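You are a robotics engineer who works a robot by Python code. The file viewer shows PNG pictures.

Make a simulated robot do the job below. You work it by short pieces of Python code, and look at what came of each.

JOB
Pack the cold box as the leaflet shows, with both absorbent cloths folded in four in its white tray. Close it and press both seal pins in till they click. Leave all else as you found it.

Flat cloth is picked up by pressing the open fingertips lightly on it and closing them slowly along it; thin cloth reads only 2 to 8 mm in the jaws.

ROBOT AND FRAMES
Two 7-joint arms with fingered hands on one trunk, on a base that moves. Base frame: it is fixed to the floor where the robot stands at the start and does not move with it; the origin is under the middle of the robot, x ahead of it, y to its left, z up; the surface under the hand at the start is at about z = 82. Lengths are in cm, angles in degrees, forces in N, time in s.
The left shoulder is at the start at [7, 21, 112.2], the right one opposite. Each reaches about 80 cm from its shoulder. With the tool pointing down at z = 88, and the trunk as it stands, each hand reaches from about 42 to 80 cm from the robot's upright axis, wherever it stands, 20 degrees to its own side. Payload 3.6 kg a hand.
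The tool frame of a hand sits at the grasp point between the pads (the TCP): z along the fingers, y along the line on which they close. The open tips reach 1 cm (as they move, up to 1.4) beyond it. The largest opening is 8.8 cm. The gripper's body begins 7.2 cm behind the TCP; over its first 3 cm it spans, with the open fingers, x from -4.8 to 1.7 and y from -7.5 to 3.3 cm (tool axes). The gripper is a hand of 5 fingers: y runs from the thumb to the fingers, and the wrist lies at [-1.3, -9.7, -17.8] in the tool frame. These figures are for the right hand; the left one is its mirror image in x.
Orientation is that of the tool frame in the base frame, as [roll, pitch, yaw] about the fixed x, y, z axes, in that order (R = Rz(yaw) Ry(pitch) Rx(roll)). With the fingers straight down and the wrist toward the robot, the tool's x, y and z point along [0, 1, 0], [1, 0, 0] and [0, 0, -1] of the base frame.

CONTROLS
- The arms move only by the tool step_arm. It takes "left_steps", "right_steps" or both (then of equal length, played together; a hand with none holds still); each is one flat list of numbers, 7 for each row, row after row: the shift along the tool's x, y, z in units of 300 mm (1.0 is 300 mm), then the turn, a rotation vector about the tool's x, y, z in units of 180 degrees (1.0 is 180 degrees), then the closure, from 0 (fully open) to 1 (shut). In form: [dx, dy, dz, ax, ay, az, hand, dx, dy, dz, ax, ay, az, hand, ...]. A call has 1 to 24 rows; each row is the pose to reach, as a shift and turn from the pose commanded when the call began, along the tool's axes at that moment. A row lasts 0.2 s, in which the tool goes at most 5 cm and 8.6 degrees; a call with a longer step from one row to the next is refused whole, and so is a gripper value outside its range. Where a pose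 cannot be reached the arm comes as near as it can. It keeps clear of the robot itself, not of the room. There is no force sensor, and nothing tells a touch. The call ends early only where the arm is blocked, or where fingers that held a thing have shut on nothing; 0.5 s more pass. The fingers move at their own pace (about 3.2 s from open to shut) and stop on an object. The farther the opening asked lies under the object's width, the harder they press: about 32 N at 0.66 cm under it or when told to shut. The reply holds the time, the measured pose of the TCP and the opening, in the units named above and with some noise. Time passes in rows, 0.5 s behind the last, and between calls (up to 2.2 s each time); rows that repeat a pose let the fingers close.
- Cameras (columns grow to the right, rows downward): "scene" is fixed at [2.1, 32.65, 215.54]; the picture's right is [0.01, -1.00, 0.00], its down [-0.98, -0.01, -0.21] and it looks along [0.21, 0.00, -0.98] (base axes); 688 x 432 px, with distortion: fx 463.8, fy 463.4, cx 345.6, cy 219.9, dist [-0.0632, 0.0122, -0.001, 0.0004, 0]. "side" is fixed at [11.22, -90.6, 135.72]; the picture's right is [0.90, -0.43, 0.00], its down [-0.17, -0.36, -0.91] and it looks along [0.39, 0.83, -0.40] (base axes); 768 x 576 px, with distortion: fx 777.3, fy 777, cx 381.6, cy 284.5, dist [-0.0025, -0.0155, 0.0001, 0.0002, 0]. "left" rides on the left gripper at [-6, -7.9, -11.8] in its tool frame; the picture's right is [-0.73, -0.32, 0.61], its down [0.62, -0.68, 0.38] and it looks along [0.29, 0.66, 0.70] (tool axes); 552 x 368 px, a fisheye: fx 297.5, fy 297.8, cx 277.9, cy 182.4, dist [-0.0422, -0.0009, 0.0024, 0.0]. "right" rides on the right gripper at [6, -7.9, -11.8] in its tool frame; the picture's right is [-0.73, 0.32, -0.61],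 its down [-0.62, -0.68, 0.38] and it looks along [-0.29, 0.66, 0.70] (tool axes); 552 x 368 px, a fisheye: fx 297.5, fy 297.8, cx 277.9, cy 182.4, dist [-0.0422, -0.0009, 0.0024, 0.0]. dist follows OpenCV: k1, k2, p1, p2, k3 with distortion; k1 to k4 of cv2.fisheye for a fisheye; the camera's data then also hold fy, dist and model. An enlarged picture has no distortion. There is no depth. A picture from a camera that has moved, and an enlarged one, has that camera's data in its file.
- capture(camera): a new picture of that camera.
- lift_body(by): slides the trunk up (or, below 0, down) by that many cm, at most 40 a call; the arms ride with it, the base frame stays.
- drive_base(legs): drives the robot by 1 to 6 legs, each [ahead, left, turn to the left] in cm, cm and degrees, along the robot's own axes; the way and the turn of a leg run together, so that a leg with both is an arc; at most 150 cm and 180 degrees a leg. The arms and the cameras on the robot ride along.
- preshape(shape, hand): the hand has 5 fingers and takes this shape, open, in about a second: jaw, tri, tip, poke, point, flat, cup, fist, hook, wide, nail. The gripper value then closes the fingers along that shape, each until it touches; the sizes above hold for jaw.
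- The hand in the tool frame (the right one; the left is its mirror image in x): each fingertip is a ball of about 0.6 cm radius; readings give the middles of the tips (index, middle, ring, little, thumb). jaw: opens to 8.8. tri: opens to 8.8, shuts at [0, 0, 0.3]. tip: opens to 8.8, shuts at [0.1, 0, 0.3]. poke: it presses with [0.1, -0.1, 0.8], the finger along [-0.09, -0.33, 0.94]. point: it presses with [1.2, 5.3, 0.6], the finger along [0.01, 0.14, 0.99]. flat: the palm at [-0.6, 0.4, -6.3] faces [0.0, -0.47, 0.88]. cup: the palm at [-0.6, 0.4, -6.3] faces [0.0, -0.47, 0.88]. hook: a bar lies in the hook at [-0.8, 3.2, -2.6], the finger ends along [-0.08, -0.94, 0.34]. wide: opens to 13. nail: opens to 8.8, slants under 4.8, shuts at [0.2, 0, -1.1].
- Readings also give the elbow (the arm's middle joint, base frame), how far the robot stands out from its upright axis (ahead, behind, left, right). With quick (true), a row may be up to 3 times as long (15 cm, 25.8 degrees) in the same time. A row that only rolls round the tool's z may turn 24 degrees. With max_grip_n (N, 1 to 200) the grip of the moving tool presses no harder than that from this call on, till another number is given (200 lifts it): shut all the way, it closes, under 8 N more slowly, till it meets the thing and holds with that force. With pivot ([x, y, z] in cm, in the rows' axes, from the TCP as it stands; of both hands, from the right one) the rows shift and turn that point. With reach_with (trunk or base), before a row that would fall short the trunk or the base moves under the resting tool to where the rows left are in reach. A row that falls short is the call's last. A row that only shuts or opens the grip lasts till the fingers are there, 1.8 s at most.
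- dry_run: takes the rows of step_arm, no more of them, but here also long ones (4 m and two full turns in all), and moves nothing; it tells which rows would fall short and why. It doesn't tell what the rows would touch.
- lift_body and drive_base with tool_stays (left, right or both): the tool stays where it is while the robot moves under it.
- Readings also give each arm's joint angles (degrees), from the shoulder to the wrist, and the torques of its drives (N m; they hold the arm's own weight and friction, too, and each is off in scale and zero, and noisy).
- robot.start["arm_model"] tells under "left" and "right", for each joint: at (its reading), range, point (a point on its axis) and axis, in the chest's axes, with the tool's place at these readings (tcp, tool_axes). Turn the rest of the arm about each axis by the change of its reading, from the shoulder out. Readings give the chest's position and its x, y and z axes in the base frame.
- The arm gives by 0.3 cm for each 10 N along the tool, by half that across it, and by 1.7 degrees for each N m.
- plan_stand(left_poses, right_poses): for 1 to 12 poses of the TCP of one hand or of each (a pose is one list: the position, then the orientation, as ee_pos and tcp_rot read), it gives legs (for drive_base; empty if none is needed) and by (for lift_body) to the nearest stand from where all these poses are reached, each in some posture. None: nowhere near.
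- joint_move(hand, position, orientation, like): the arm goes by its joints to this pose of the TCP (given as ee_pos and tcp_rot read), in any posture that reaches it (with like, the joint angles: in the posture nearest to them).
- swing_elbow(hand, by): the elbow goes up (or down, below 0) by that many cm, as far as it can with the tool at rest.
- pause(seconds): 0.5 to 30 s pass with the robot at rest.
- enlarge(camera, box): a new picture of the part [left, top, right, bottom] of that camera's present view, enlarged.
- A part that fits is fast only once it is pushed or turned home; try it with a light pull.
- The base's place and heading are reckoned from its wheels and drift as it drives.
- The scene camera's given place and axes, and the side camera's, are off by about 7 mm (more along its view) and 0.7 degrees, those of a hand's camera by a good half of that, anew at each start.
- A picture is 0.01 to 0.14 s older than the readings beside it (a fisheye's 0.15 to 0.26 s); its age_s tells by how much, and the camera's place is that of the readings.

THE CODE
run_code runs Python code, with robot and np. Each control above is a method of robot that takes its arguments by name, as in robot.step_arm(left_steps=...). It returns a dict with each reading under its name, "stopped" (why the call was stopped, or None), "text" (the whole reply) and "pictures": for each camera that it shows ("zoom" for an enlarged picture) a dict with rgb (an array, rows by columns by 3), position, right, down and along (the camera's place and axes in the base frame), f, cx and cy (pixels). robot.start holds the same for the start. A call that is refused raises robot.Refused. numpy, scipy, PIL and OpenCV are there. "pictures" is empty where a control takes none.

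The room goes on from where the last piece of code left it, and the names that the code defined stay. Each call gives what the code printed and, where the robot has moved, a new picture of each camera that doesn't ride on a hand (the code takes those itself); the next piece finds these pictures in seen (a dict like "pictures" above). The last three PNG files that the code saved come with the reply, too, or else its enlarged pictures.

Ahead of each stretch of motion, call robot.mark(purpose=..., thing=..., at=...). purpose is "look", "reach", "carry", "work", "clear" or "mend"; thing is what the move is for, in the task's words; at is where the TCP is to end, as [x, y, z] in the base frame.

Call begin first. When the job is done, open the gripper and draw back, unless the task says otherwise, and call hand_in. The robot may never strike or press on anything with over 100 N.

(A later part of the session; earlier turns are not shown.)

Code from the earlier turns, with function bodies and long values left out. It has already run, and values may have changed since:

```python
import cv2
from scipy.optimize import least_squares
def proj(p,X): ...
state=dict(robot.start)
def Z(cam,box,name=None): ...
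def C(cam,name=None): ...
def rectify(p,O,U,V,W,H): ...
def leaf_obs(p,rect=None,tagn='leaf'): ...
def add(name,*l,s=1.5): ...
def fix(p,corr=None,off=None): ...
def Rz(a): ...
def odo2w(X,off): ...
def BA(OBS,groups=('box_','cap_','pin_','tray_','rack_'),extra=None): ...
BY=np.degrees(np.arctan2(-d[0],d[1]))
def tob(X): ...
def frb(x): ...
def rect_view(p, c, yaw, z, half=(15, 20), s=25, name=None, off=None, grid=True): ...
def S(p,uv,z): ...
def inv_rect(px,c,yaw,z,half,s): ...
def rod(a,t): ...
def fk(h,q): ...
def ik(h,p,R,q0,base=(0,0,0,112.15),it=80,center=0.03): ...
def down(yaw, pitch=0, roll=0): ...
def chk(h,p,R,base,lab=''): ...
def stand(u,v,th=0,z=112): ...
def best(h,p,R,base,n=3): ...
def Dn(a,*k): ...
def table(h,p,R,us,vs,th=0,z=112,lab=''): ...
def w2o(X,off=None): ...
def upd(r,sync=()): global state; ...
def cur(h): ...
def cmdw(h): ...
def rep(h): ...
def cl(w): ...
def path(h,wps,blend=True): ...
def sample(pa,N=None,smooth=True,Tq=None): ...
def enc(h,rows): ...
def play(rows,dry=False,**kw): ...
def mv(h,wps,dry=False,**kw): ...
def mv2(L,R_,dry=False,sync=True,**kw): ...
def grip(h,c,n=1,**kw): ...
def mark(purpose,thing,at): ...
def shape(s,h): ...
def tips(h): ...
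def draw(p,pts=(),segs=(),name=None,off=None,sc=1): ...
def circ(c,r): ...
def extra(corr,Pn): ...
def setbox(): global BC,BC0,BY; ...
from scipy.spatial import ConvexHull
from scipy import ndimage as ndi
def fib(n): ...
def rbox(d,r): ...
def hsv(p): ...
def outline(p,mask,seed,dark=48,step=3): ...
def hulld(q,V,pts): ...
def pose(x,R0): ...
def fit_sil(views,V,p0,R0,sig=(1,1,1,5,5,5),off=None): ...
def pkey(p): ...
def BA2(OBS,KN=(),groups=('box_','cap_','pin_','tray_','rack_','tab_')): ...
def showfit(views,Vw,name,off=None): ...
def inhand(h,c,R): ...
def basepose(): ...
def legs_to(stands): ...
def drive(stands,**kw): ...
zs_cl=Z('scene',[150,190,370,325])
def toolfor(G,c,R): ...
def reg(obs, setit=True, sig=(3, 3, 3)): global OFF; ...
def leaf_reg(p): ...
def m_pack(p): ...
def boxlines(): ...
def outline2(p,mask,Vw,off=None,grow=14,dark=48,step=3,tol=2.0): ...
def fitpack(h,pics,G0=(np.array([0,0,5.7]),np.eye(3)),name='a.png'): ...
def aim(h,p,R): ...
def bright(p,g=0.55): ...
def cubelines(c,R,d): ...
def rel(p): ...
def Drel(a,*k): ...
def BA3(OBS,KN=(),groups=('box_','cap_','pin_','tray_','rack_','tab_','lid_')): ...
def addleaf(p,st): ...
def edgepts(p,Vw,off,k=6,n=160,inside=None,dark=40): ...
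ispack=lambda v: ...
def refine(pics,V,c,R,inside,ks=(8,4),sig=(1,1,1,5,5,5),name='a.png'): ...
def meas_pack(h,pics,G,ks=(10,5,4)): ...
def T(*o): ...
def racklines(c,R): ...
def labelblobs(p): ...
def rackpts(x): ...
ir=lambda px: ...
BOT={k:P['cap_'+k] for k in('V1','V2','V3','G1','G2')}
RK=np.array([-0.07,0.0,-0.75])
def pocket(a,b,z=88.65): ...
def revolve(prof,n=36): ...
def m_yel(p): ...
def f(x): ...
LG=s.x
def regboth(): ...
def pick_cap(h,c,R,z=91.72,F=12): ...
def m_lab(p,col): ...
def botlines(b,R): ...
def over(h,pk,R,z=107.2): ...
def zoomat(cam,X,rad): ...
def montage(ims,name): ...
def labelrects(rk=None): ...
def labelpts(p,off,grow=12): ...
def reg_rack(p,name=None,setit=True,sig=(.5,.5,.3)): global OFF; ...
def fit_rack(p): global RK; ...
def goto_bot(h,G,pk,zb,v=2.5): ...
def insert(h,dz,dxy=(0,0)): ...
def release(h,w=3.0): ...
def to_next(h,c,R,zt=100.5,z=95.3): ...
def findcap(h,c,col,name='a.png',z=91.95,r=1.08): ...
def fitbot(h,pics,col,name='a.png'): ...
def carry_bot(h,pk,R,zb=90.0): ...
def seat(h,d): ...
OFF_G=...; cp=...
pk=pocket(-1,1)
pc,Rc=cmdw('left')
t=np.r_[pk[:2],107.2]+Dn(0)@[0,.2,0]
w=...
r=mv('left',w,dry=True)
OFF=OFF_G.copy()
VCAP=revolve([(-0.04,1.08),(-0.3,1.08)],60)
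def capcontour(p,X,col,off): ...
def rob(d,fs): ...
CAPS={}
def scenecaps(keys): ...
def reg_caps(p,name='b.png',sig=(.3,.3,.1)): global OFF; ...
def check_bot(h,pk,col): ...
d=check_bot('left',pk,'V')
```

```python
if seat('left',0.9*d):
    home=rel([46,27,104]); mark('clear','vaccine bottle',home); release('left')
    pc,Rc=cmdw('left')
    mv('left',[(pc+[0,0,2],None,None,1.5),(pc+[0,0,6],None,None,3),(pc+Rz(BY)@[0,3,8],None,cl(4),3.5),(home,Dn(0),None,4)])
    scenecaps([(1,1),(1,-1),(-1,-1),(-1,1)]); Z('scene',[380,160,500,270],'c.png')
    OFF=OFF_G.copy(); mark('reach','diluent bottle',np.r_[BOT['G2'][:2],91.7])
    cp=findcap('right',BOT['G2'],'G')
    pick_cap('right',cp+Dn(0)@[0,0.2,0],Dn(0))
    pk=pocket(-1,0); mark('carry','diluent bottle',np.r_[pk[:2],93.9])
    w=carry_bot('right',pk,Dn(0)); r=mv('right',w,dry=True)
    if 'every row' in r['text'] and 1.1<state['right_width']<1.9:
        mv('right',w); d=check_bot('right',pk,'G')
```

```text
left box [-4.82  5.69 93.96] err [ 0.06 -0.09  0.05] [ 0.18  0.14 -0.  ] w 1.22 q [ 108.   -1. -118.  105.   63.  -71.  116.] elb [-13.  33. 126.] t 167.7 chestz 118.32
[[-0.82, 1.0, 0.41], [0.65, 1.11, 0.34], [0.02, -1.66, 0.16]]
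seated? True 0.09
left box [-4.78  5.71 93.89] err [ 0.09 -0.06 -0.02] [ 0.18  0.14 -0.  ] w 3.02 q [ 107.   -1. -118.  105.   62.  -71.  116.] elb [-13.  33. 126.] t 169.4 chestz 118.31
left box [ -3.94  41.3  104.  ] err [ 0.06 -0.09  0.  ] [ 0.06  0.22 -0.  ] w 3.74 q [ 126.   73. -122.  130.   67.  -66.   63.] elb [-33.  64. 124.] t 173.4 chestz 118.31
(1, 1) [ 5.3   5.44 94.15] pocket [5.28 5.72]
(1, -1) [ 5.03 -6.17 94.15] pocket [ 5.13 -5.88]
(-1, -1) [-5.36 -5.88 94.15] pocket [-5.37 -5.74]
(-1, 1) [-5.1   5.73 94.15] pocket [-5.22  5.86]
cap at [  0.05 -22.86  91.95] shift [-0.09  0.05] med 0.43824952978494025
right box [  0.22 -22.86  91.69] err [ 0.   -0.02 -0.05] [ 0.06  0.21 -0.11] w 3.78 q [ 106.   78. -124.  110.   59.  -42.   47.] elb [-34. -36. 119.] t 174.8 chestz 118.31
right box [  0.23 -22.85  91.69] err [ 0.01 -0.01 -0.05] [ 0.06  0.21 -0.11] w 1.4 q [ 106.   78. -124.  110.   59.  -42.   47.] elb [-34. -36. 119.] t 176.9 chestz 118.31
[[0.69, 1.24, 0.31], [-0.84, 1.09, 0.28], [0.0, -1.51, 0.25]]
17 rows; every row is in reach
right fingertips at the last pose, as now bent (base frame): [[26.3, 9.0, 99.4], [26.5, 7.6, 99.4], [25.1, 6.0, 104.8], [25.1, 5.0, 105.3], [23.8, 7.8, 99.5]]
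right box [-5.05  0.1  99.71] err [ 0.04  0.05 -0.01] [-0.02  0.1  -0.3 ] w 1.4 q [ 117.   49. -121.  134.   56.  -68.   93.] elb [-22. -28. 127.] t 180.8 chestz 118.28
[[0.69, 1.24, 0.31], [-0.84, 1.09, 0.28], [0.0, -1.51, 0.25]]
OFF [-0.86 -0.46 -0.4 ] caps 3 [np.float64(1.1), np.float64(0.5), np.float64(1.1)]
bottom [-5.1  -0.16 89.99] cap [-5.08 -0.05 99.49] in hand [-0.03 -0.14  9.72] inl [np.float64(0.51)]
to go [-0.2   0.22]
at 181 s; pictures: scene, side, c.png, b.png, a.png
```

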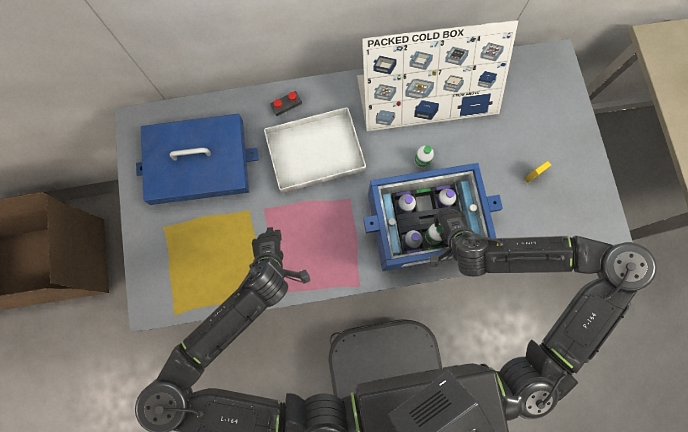

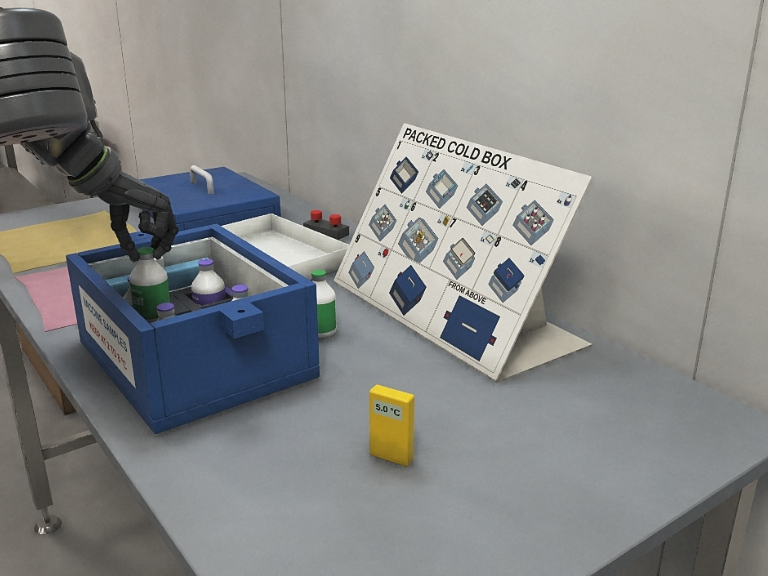

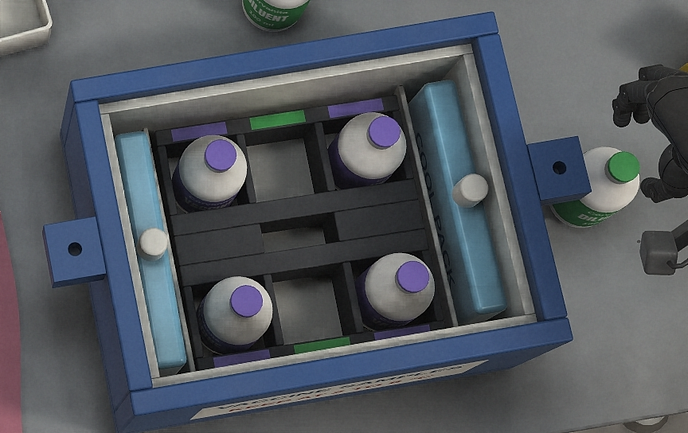

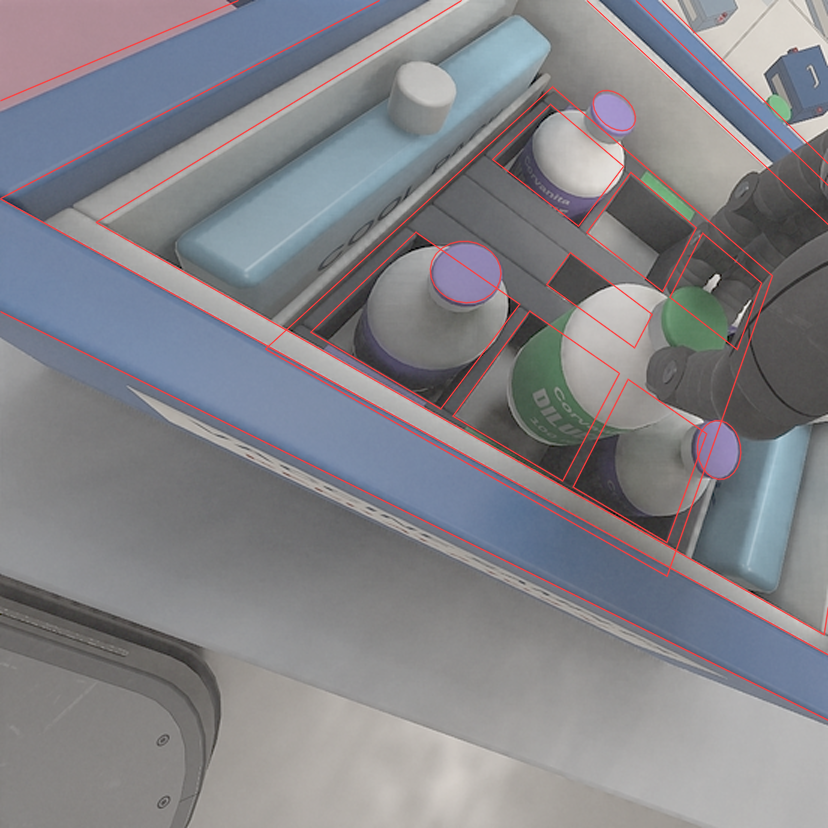

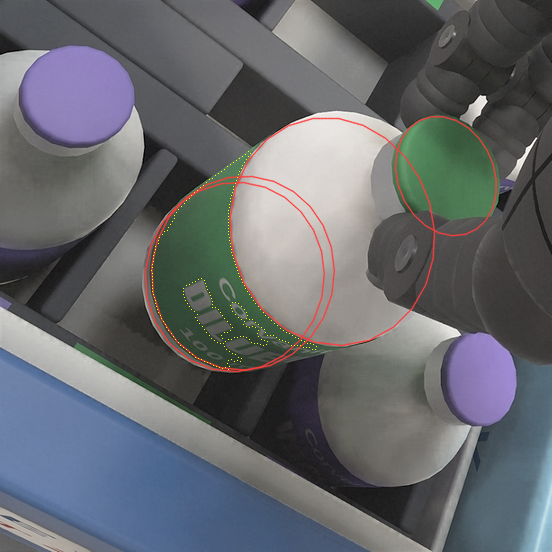

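```python
if seat('right',0.8*d):
    mark('clear','diluent bottle',np.r_[cur('right')[0][:2],100]); release('right')
    mark('reach','diluent bottle',np.r_[BOT['G1'][:2],91.7])
    mv('right',to_next('right',BOT['G1'],Dn(0)))
    cp=findcap('right',BOT['G1'],'G','c.png')
    if np.linalg.norm(cp[:2]-BOT['G1'][:2])<0.6:
        pick_cap('right',cp+Dn(0)@[0,0.2,0],Dn(0))
        pk=pocket(1,0); mark('carry','diluent bottle',np.r_[pk[:2],93.9])
        w=carry_bot('right',pk,Dn(0)); r=mv('right',w,dry=True)
        if 'every row' in r['text'] and 1.1<state['right_width']<1.9:
            mv('right',w); scenecaps([(-1,0)]); d=check_bot('right',pk,'G')
```

```text
right box [-5.1  -0.03 93.91] err [ 0.04 -0.01  0.03] [-0.02  0.1  -0.3 ] w 1.4 q [ 108.   47. -125.  132.   44.  -67.  100.] elb [-20. -27. 124.] t 182.8 chestz 118.38
[[0.69, 1.24, 0.31], [-0.84, 1.09, 0.28], [0.0, -1.51, 0.25]]
seated? True 0.04
right box [-5.1   0.04 93.86] err [ 0.03  0.05 -0.02] [ 0.  -0.  -0.3] w 2.99 q [ 108.   47. -125.  132.   44.  -67.  100.] elb [-20. -27. 124.] t 184.4 chestz 118.38
right box [19.49 -3.2  95.31] err [ 0.06 -0.02  0.01] [ 0.  -0.  -0.3] w 3.67 q [  98.   28. -117.   67.   77.  -45.   51.] elb [-14. -18. 121.] t 188.0 chestz 118.3
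cap at [19.33 -3.46 91.95] shift [ 0.15 -0.26] med 0.5524864726268106
right box [19.55 -3.52 91.75] err [ 0.09 -0.07  0.04] [-0.02  0.1  -0.1 ] w 3.67 q [  95.   26. -119.   65.   76.  -41.   52.] elb [-14. -18. 120.] t 189.3 chestz 118.36
right box [19.55 -3.53 91.73] err [ 0.09 -0.08  0.02] [-0.02  0.1  -0.1 ] w 1.33 q [  95.   26. -119.   65.   76.  -41.   52.] elb [-14. -18. 120.] t 191.2 chestz 118.36
[[0.79, 1.32, 0.27], [-0.71, 1.12, 0.26], [0.03, -1.43, 0.3]]
14 rows; every row is in reach
right fingertips at the last pose, as now bent (base frame): [[36.6, 11.2, 99.4], [36.7, 9.7, 99.4], [35.2, 8.1, 104.7], [35.3, 7.1, 105.2], [34.0, 9.9, 99.4]]
right box [ 5.42 -0.12 99.73] err [ 0.02 -0.04  0.01] [-0.02  0.1   0.2 ] w 1.3 q [ 114.   41. -121.  110.   63.  -58.   80.] elb [-19. -24. 127.] t 194.6 chestz 118.33
(-1, 0) [-5.32  0.13 94.15] pocket [-5.29  0.06]
[[0.79, 1.32, 0.27], [-0.82, 1.04, 0.3], [0.23, -1.5, 0.34]]
OFF [-0.97 -0.31 -0.41] caps 5 [np.float64(1.4), np.float64(0.5), np.float64(0.7), np.float64(0.6), np.float64(0.4)]
bottom [ 5.11  0.09 90.02] cap [ 5.25  0.38 99.51] in hand [ 0.04 -0.2   9.71] inl [np.float64(0.56)]
to go [ 0.1  -0.17]
at 195 s; pictures: scene, side, c.png, b.png, a.png
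```

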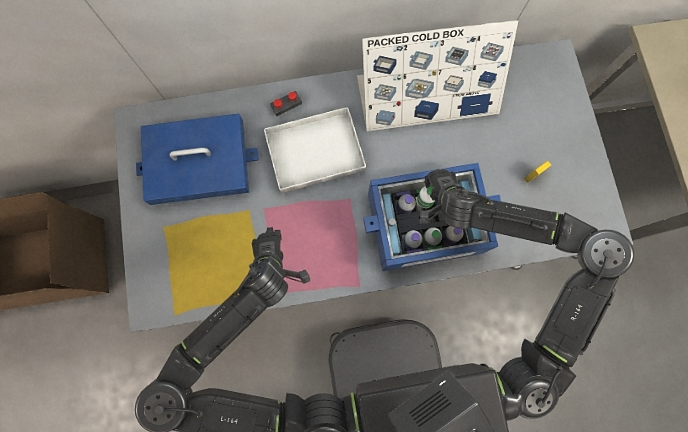

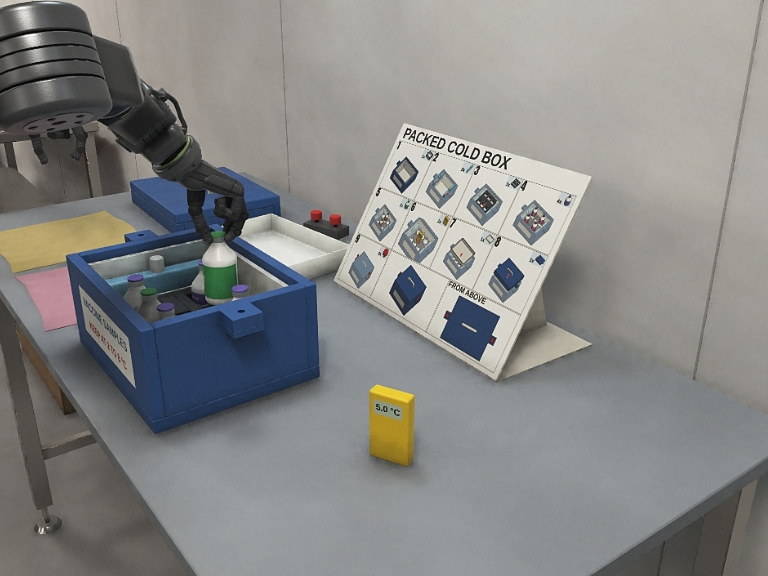

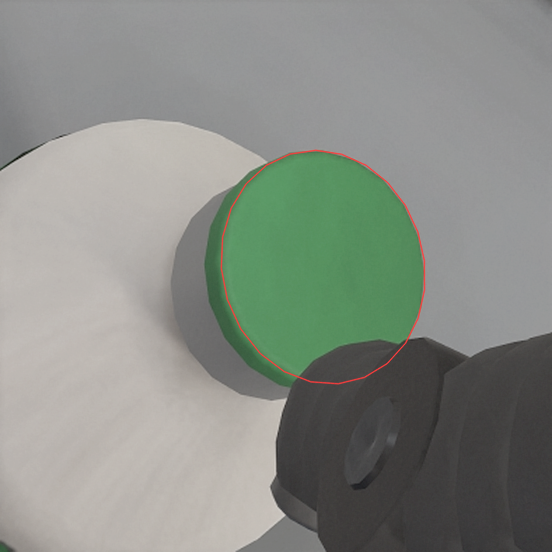

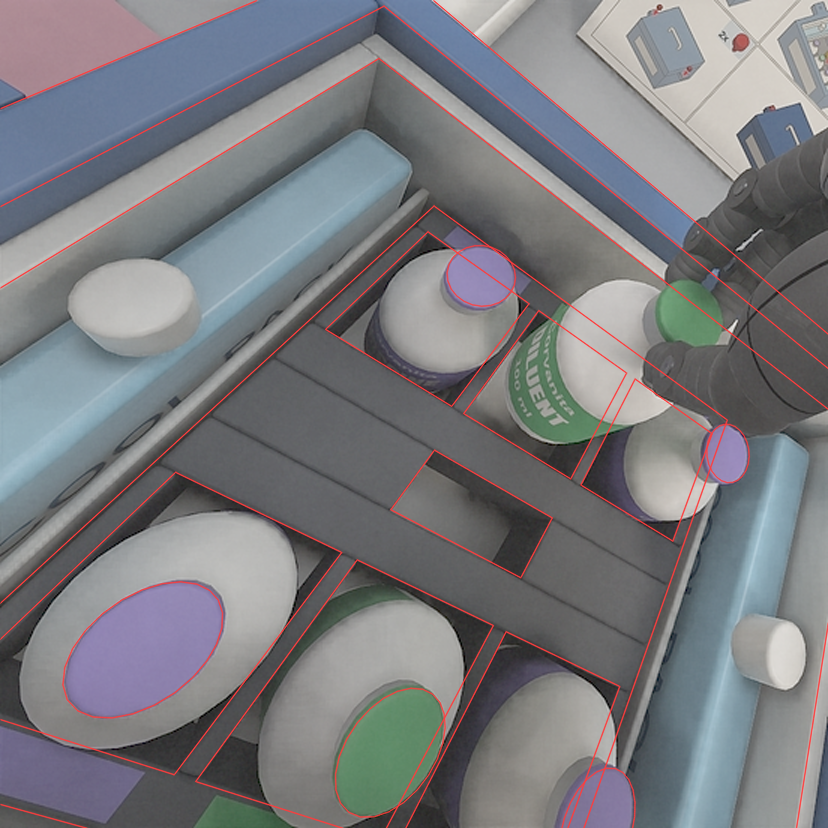

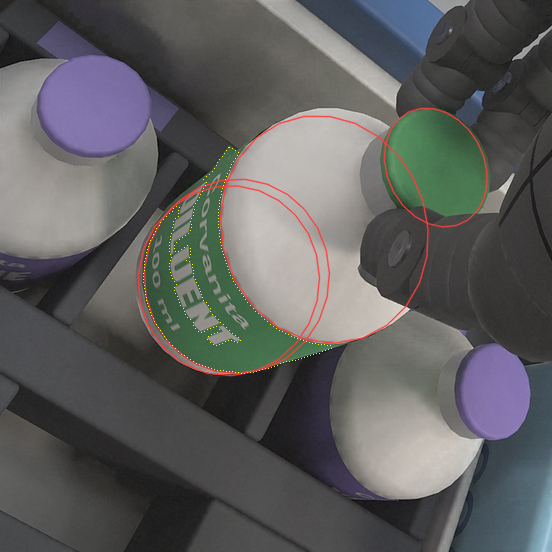

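```python
if seat('right',(0.08,-0.2)):
    mark('clear','diluent bottle',np.r_[cur('right')[0][:2],100]); release('right')
    LGc=np.array([LG[0],LG[1],90.8]); Rl=down(LG[2]+90); mark('reach','temperature logger',np.r_[LG[:2],90.35])
    mv('right',to_next('right',LGc,Rl,z=94.5))
    VL=rbox([4.95,1.7,8.8],.2)
    pics=[zoomat(c,np.r_[LG[:2],86.4],6.5) for c in('right','side','scene')]
    vs=[(p,outline2(p,m_yel(p),VL@Rl.T+np.r_[LG[:2],86.4],off=OFF,grow=30,dark=25)) for p in pics]
    def f(x,vs=vs[1:]):
        V=rbox(x[3:6],.2)@down(x[2]).T+[x[0],x[1],82+x[5]/2]
        return np.concatenate([hulld(fix(p,off=OFF),V,pts) for p,pts in vs])
    s=least_squares(f,[LG[0],LG[1],LG[2]+90,4.95,1.7,8.8],loss='soft_l1'); print(s.x); x=s.x
    c,R=fit_sil(vs[:1],VL,np.r_[LG[:2],86.4],Rl,sig=(1,1,.01,.02,.02,3),off=OFF); print(tob(c),np.degrees(np.arctan2(R[1,1],R[0,1])))
    showfit(vs,VL@R.T+c,'a.png',off=OFF); Z('scene',[380,160,500,270],'b.png'); scenecaps([(1,0),(-1,0),(1,1),(1,-1),(-1,1),(-1,-1)])
```

```text
right box [ 5.44 -0.21 93.93] err [ 0.06 -0.1   0.07] [-0.02  0.1   0.2 ] w 1.4 q [ 107.   40. -124.  108.   54.  -54.   85.] elb [-18. -24. 124.] t 196.6 chestz 118.23
[[0.66, 1.39, 0.28], [-0.82, 1.04, 0.3], [0.13, -1.48, 0.31]]
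seated? True 0.06
right box [ 5.34 -0.17 93.91] err [-0.05 -0.08  0.05] [ 0.  -0.   0.2] w 2.88 q [ 107.   40. -124.  109.   54.  -54.   85.] elb [-18. -24. 124.] t 198.2 chestz 118.23
right box [  9.05 -35.26  94.47] err [ 0.06 -0.08 -0.03] [ 0.06 -0.08 -0.22] w 3.64 q [  92.   63. -107.   54.  127.  -49.  -47.] elb [-26. -32. 118.] t 202.4 chestz 118.28
[ 44.35 -24.16  35.62   4.91   1.7    8.74]
rms [np.float64(1.24)] [177]
[  8.72 -35.18  86.39] 36.61415661819633
(1, 0) [ 5.44  0.04 94.15] pocket [ 5.21 -0.08]
(-1, 0) [-5.31  0.14 94.15] pocket [-5.29  0.06]
(1, 1) [ 5.3   5.44 94.15] pocket [5.28 5.72]
(1, -1) [ 5.04 -6.17 94.15] pocket [ 5.13 -5.88]
(-1, 1) [-5.11  5.72 94.15] pocket [-5.22  5.86]
(-1, -1) [-5.36 -5.88 94.15] pocket [-5.37 -5.74]
at 202 s; pictures: scene, side, a.png, b.png
```

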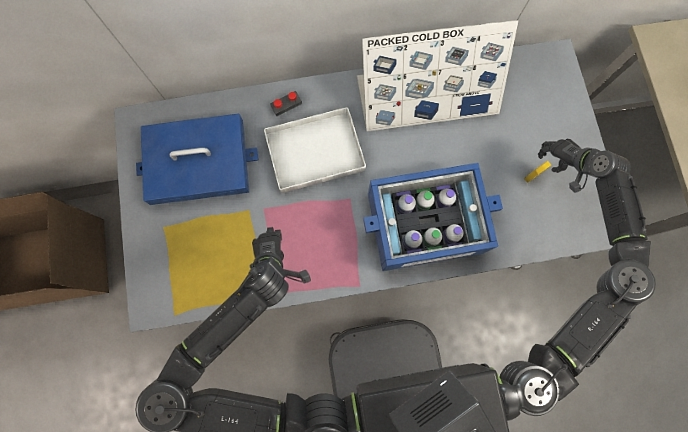

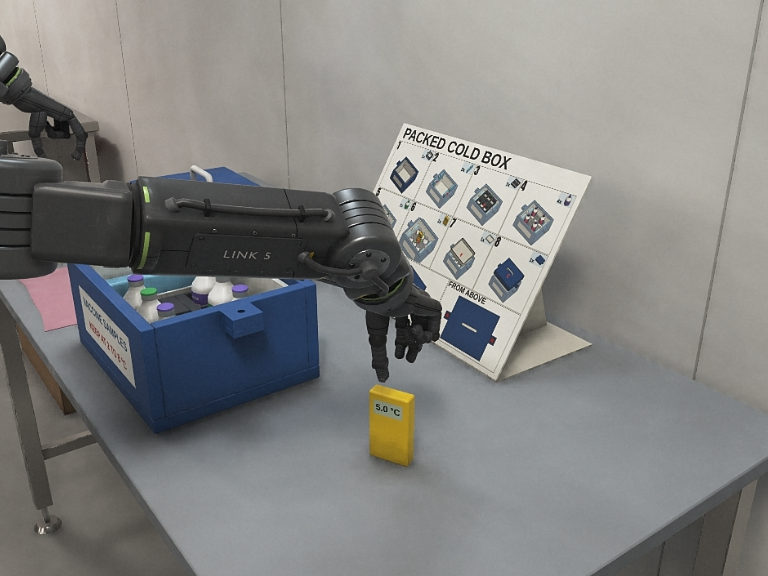

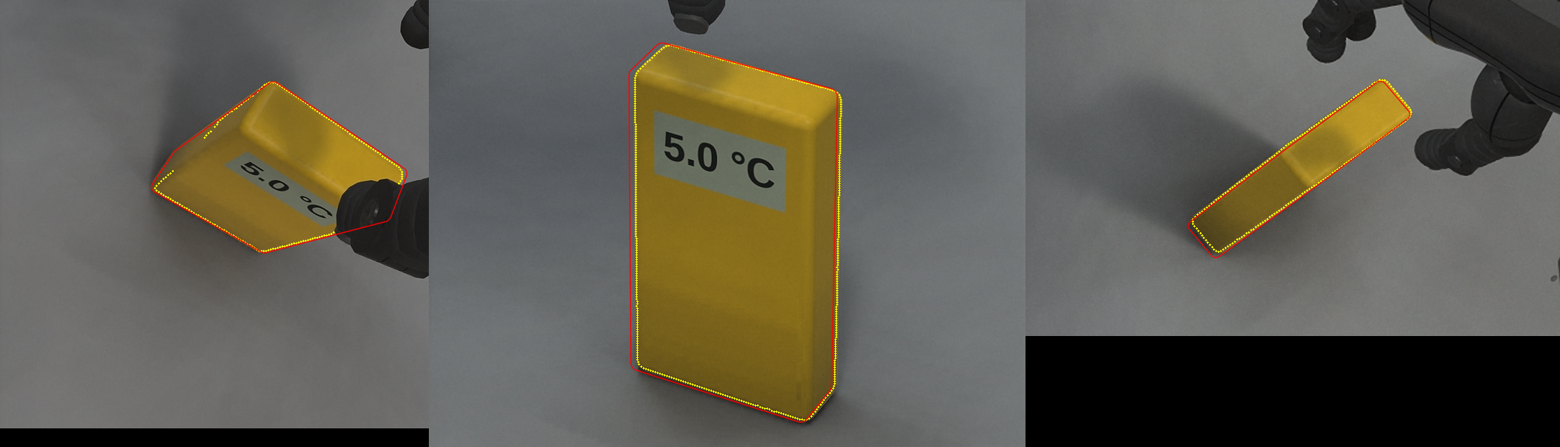

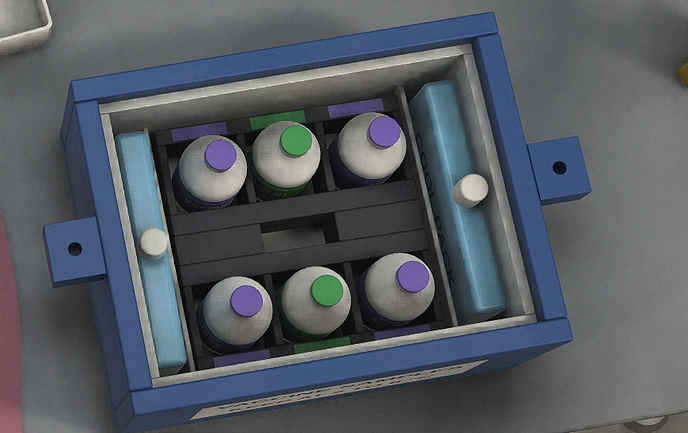

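```python
Rl=down(35.8); pick_cap('right',c+Rl@[0,0.1,0],Rl,z=90.2,F=12)
pk=pocket(0,0); mark('carry','temperature logger',np.r_[pk[:2],92.35]); Rs=Dn(RK[2])
pc,Rc=cmdw('right'); t=np.r_[pk[:2],105.6]+Rs@[0,0.1,0]; dd=t-pc; dd[2]=0; dd/=np.linalg.norm(dd)
w=[(pc+[0,0,1.5],None,None,1.2),(pc+[0,0,10]+dd,None,None,3.5),(np.r_[pc[:2],106]+8*dd,None,None,3.5),(t-2*dd+[0,0,.4],Rs,None,3.5),(t+[0,0,-1],None,None,2),(t+[0,0,-3],None,None,2)]
r=mv('right',w,dry=True)
def check_log(G0=(np.array([0,-0.1,3.8]),np.eye(3)),cams=('right','side','scene')):
    print(np.array(state['right_fingertips'])[[0,1,4]].tolist())
    reg_caps(Z('right',[40,100,330,368])); tp_,tR=cur('right'); c0=tp_+tR@G0[0]; R0=tR@G0[1]
    pics=[zoomat(k,c0,6.5) for k in cams]; vs=[]
    for p in pics:
        try:
            o=outline2(p,m_yel(p),VL@R0.T+c0,off=OFF,grow=35,dark=32)
            if len(o)>20: vs.append((p,o))
        except Exception as e: print(p['cam'],'hidden')
    c,R=fit_sil(vs,VL,c0,R0,sig=(.3,.3,.1,4,4,4),off=OFF); G=inhand('right',c,R); showfit(vs,VL@R.T+c,'a.png',off=OFF)
    print('bottom ends',tob(c+R@[2.45,0,4.4]),tob(c+R@[-2.45,0,4.4]),'top',tob(c+R@[0,0,-4.4]),'slot',tob(pocket(0,0))); return G
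if 'every row' in r['text'] and 1.1<state['right_width']<1.9:
    mv('right',w); VL=rbox([4.92,1.7,8.76],.2); G=check_log()
```

```text
right box [  8.78 -35.13  90.21] err [ 0.03 -0.08 -0.02] [ 0.06 -0.08 -0.13] w 3.64 q [  86.   61. -108.   51.  133.  -46.  -54.] elb [-25. -32. 116.] t 204.0 chestz 118.28
right box [  8.82 -35.08  90.22] err [ 0.06 -0.02 -0.01] [ 0.06 -0.08 -0.13] w 1.08 q [  86.   61. -108.   51.  133.  -46.  -54.] elb [-25. -32. 116.] t 206.1 chestz 118.27
[[0.7, 1.14, 0.37], [-0.77, 1.11, 0.37], [0.03, -1.36, 0.33]]
17 rows; every row is in reach
right fingertips at the last pose, as now bent (base frame): [[31.4, 10.0, 102.3], [31.5, 8.5, 102.2], [30.1, 6.9, 107.7], [30.2, 6.0, 108.2], [28.9, 8.9, 102.3]]
at 206 s; pictures: scene, side
```

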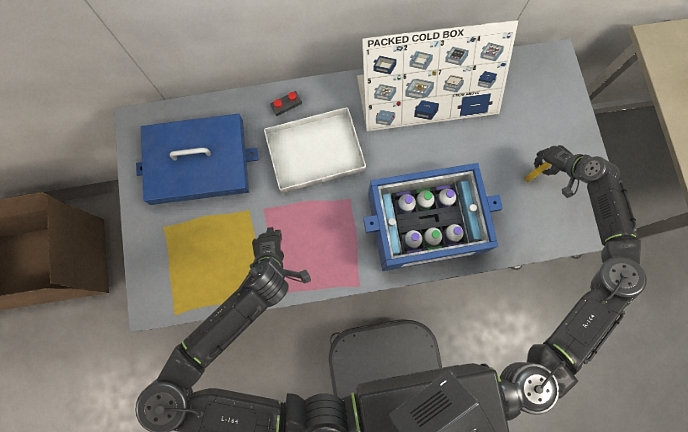

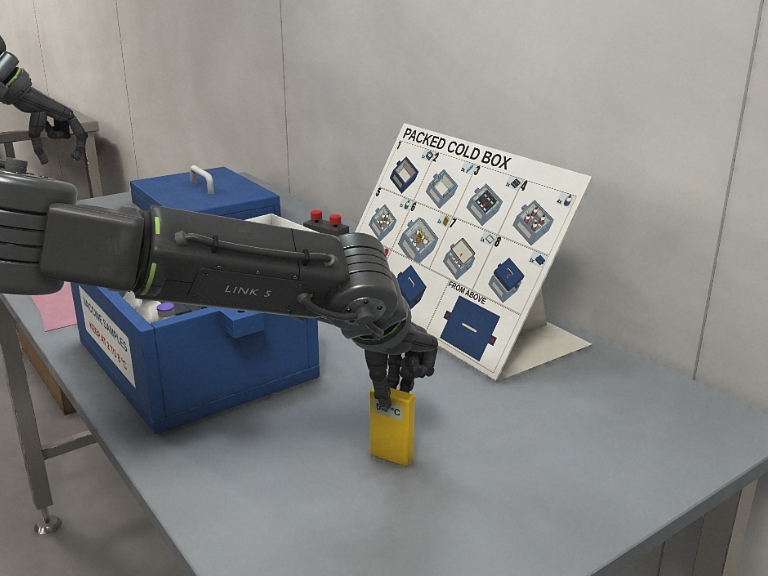

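```python
mv('right',w); VL=rbox([4.92,1.7,8.76],.2); G=check_log()
```

```text
right box [  0.15  -0.09 102.62] err [ 0.1  -0.06  0.02] [0.1  0.02 0.02] w 1.08 q [ 117.   47. -117.  122.   64.  -66.   83.] elb [-21. -27. 128.] t 210.8 chestz 118.2
[[0.63, 1.08, 0.38], [-0.61, 1.09, 0.3], [0.03, -1.36, 0.33]]
OFF [-1.   -0.29 -0.4 ] caps 4 [np.float64(0.8), np.float64(0.5), np.float64(0.3), np.float64(0.4)]
rms [np.float64(0.9), np.float64(0.66), np.float64(1.29)] [185, 258, 95]
in hand [-0.07 -0.18  3.85] [0.23 0.47 0.09]
bottom ends [-0.03  2.37 94.39] [-0.1  -2.53 94.34] top [ -0.03  -0.17 103.17] slot [-0.04 -0.01 88.65]
at 211 s; pictures: scene, side, b.png, a.png
```

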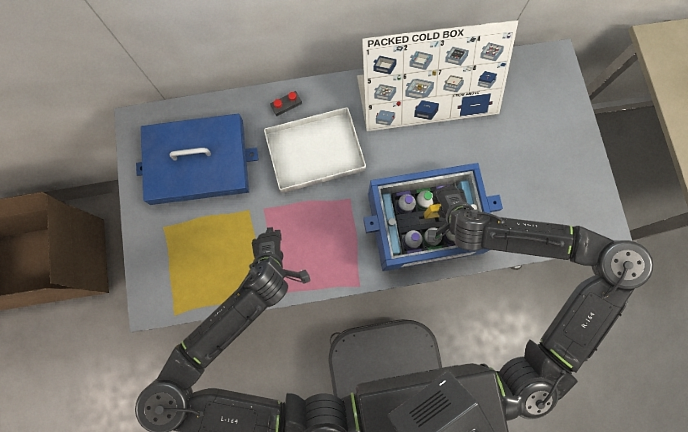

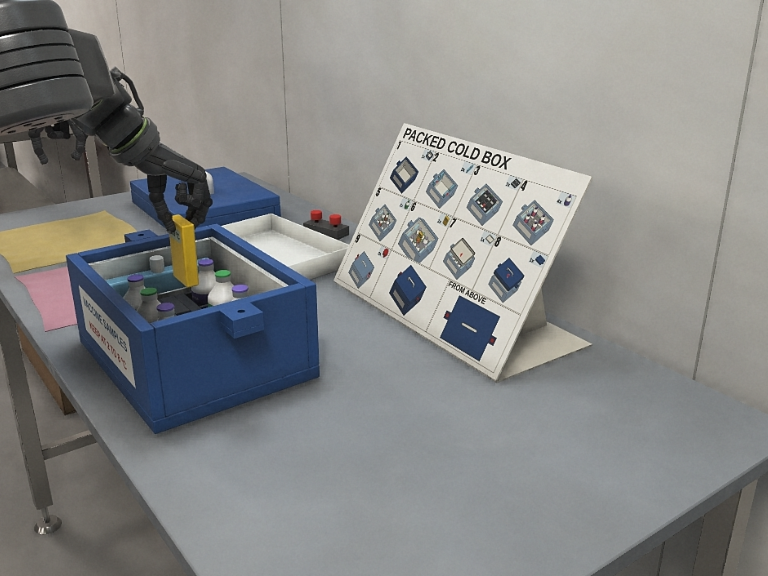

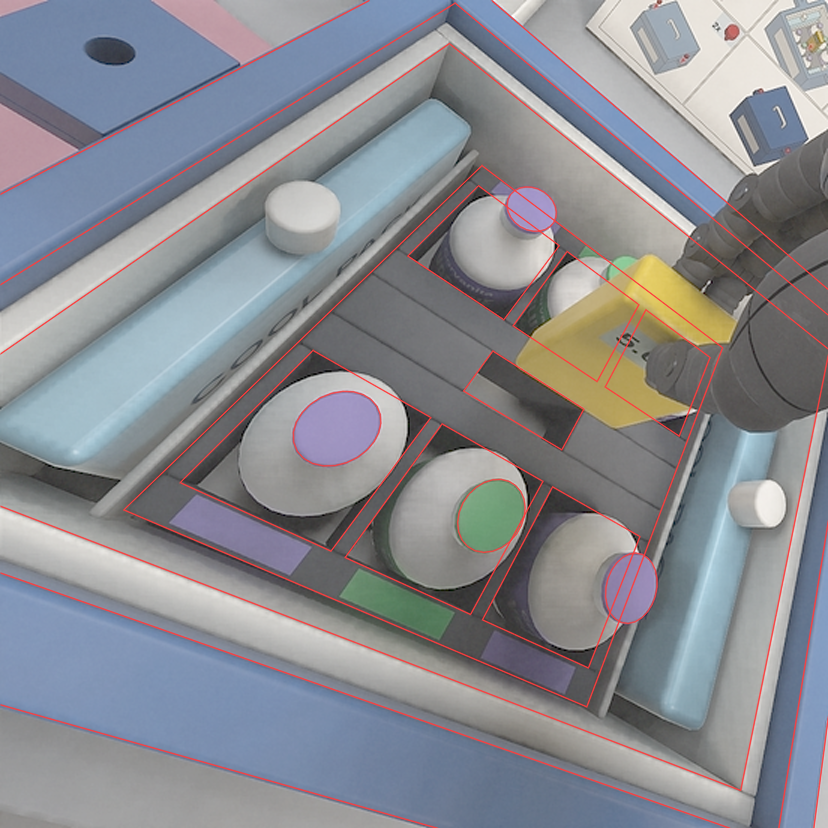

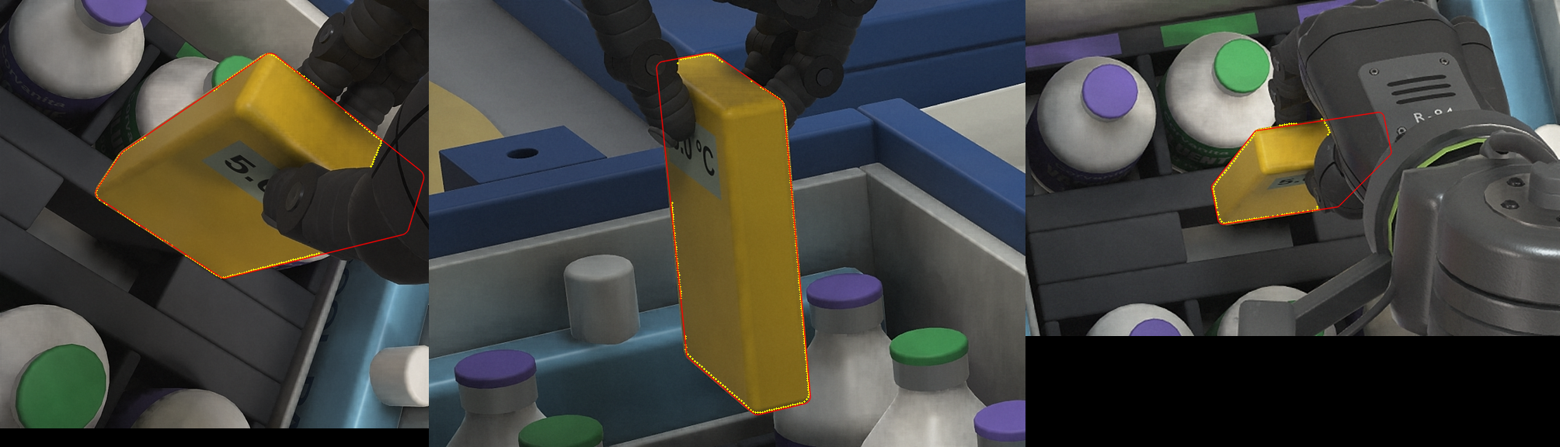

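```python
pc,Rc=cmdw('right'); p1=pc+Rz(BY)@[0.03,0.09,0]
mv('right',[(p1+[0,0,-4.9],None,None,1.8),(p1+[0,0,-6.3],None,None,0.5),(p1+[0,0,-9.5],None,None,1.3),(p1+[0,0,-10.22],None,None,0.5)])
print(np.array(state['right_fingertips'])[[0,1,4]].tolist())
r1=Z('right',[120,120,380,368],'a.png'); d1=Z('side',[120,230,270,340],'b.png')
```

```text
right box [ 0.11  0.02 92.38] err [ 0.05 -0.07 -0.  ] [0.1  0.02 0.02] w 1.22 q [ 104.   44. -123.  120.   46.  -61.   94.] elb [-19. -26. 123.] t 213.4 chestz 118.21
[[0.63, 1.08, 0.38], [-0.63, 0.98, 0.34], [0.15, -1.49, 0.39]]
at 213 s; pictures: scene, side, a.png, b.png
```

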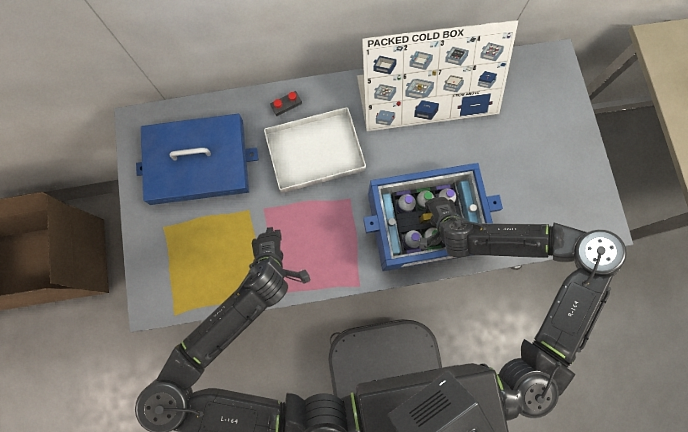

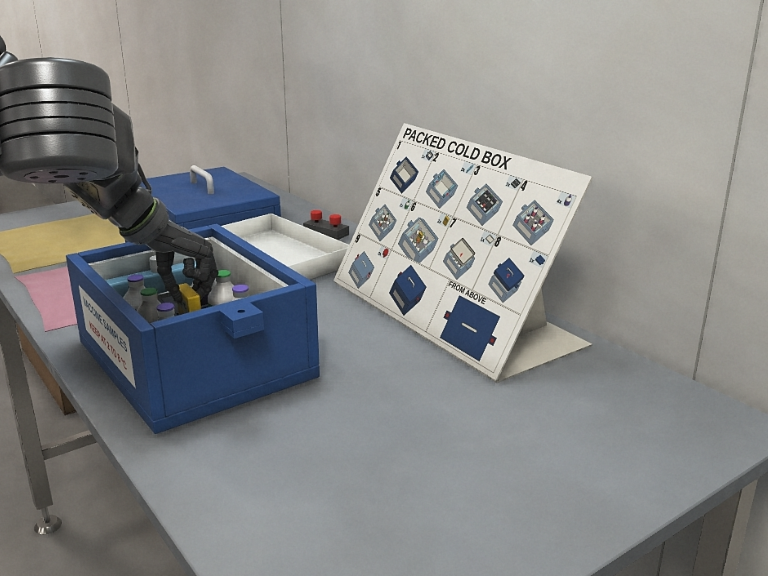

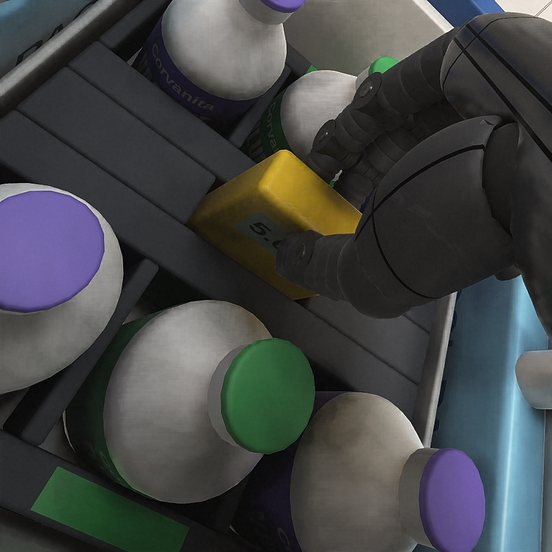

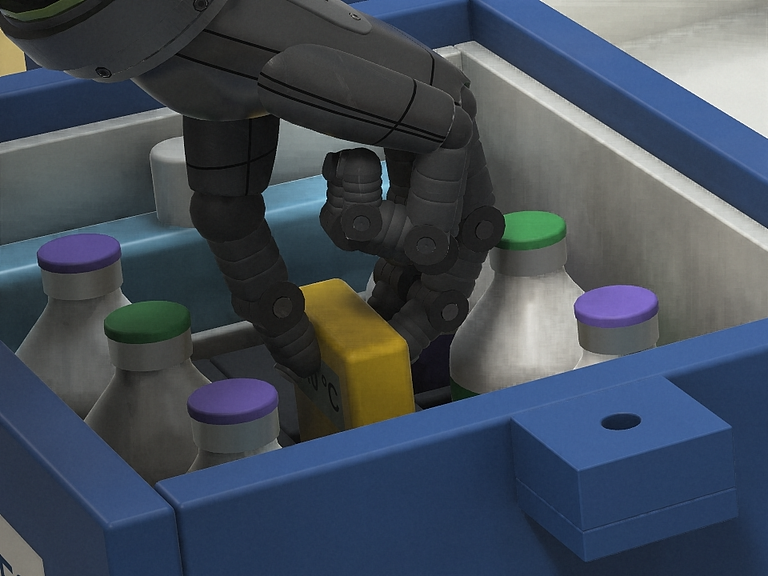

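```python
home=rel([46,-12,103]); mark('clear','temperature logger',home); release('right',2.4)
pc,Rc=cmdw('right')
mv('right',[(pc+[0,0,3],None,None,1.5),(pc+[0,0,7],None,cl(4.5),3),(home,Dn(0),None,3)])
Z('side',[120,230,270,340],'b.png')
rect_view(zs_cl,frb([0,48,0]),BY,82.1,half=(20,33),s=18,name='a.png')
for s in[(-48,48,0,118),(-48,48,0,112)]:
    st=stand(*s); print(s)
    for h,v in(('right',23.2),('left',44.5),('right',52.7),('left',74.3)):
        print(' ',h,v,[round(best(h,frb([u,v,z]),Dn(0),st,1)[0]) for u,z in((-1,83),(-1,98),(8,98),(-8,84),(13,84))])
    print('  second',[round(best('left',frb([u,63,z]),Dn(-90),st,1)[0]) for u in(2,10) for z in(83,102)],[round(best('right',frb([u,63,z]),Dn(90),st,1)[0]) for u in(-8,0) for z in(83,102)])
for s in[(-29,31,0,118),(-29,31,0,124)]:
    st=stand(*s); print(s)
    print('  pink second',[round(best('left',frb([12,35,z]),Dn(-90),st,1)[0]) for z in(83,102)],[round(best('right',frb([2,35,z]),Dn(90),st,1)[0]) for z in(83,102)])
    print('  tray',[round(best('left',frb([32.5,v,z]),Dn(-84),st,1)[0]) for v in(18,28,38) for z in(84,102)],[round(best('right',frb([22.5,v,z]),Dn(96),st,1)[0]) for v in(18,28,38) for z in(84,102)])
```

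```text
right box [ 0.09  0.   92.36] err [ 0.04 -0.09 -0.02] [0.1  0.02 0.02] w 2.38 q [ 104.   44. -123.  120.   46.  -61.   94.] elb [-19. -26. 123.] t 215.0 chestz 118.2
right box [ -4.13   2.44 102.96] err [ 0.07 -0.05 -0.04] [ 0.12 -0.08 -0.21] w 4.39 q [ 118.   45. -115.  131.   63.  -71.   92.] elb [-21. -26. 128.] t 217.0 chestz 118.27
(-48, 48, 0, 118)
  right 23.2 [24, 14, 22, 10, 37]
  left 44.5 [7, 17, 18, 1, 21]
  right 52.7 [12, 18, 19, 3, 22]
  left 74.3 [25, 15, 22, 11, 35]
  second [29, 18, 20, 10] [32, 33, 26, 28]
(-48, 48, 0, 112)
  right 23.2 [18, 13, 19, 4, 31]
  left 44.5 [10, 18, 19, 6, 20]
  right 52.7 [15, 19, 19, 11, 20]
  left 74.3 [19, 12, 18, 4, 30]
  second [26, 13, 18, 4] [32, 30, 28, 24]
(-29, 31, 0, 118)
  pink second [36, 26] [22, 12]
  tray [-1, 11, 24, 16, 22, 15] [27, 16, 27, 20, 28, 22]
(-29, 31, 0, 124)
  pink second [43, 27] [30, 12]
  tray [-3, 10, 0, 20, 22, 18] [25, 20, 29, 24, 30, 26]
at 217 s; pictures: scene, side, b.png, a.png
```

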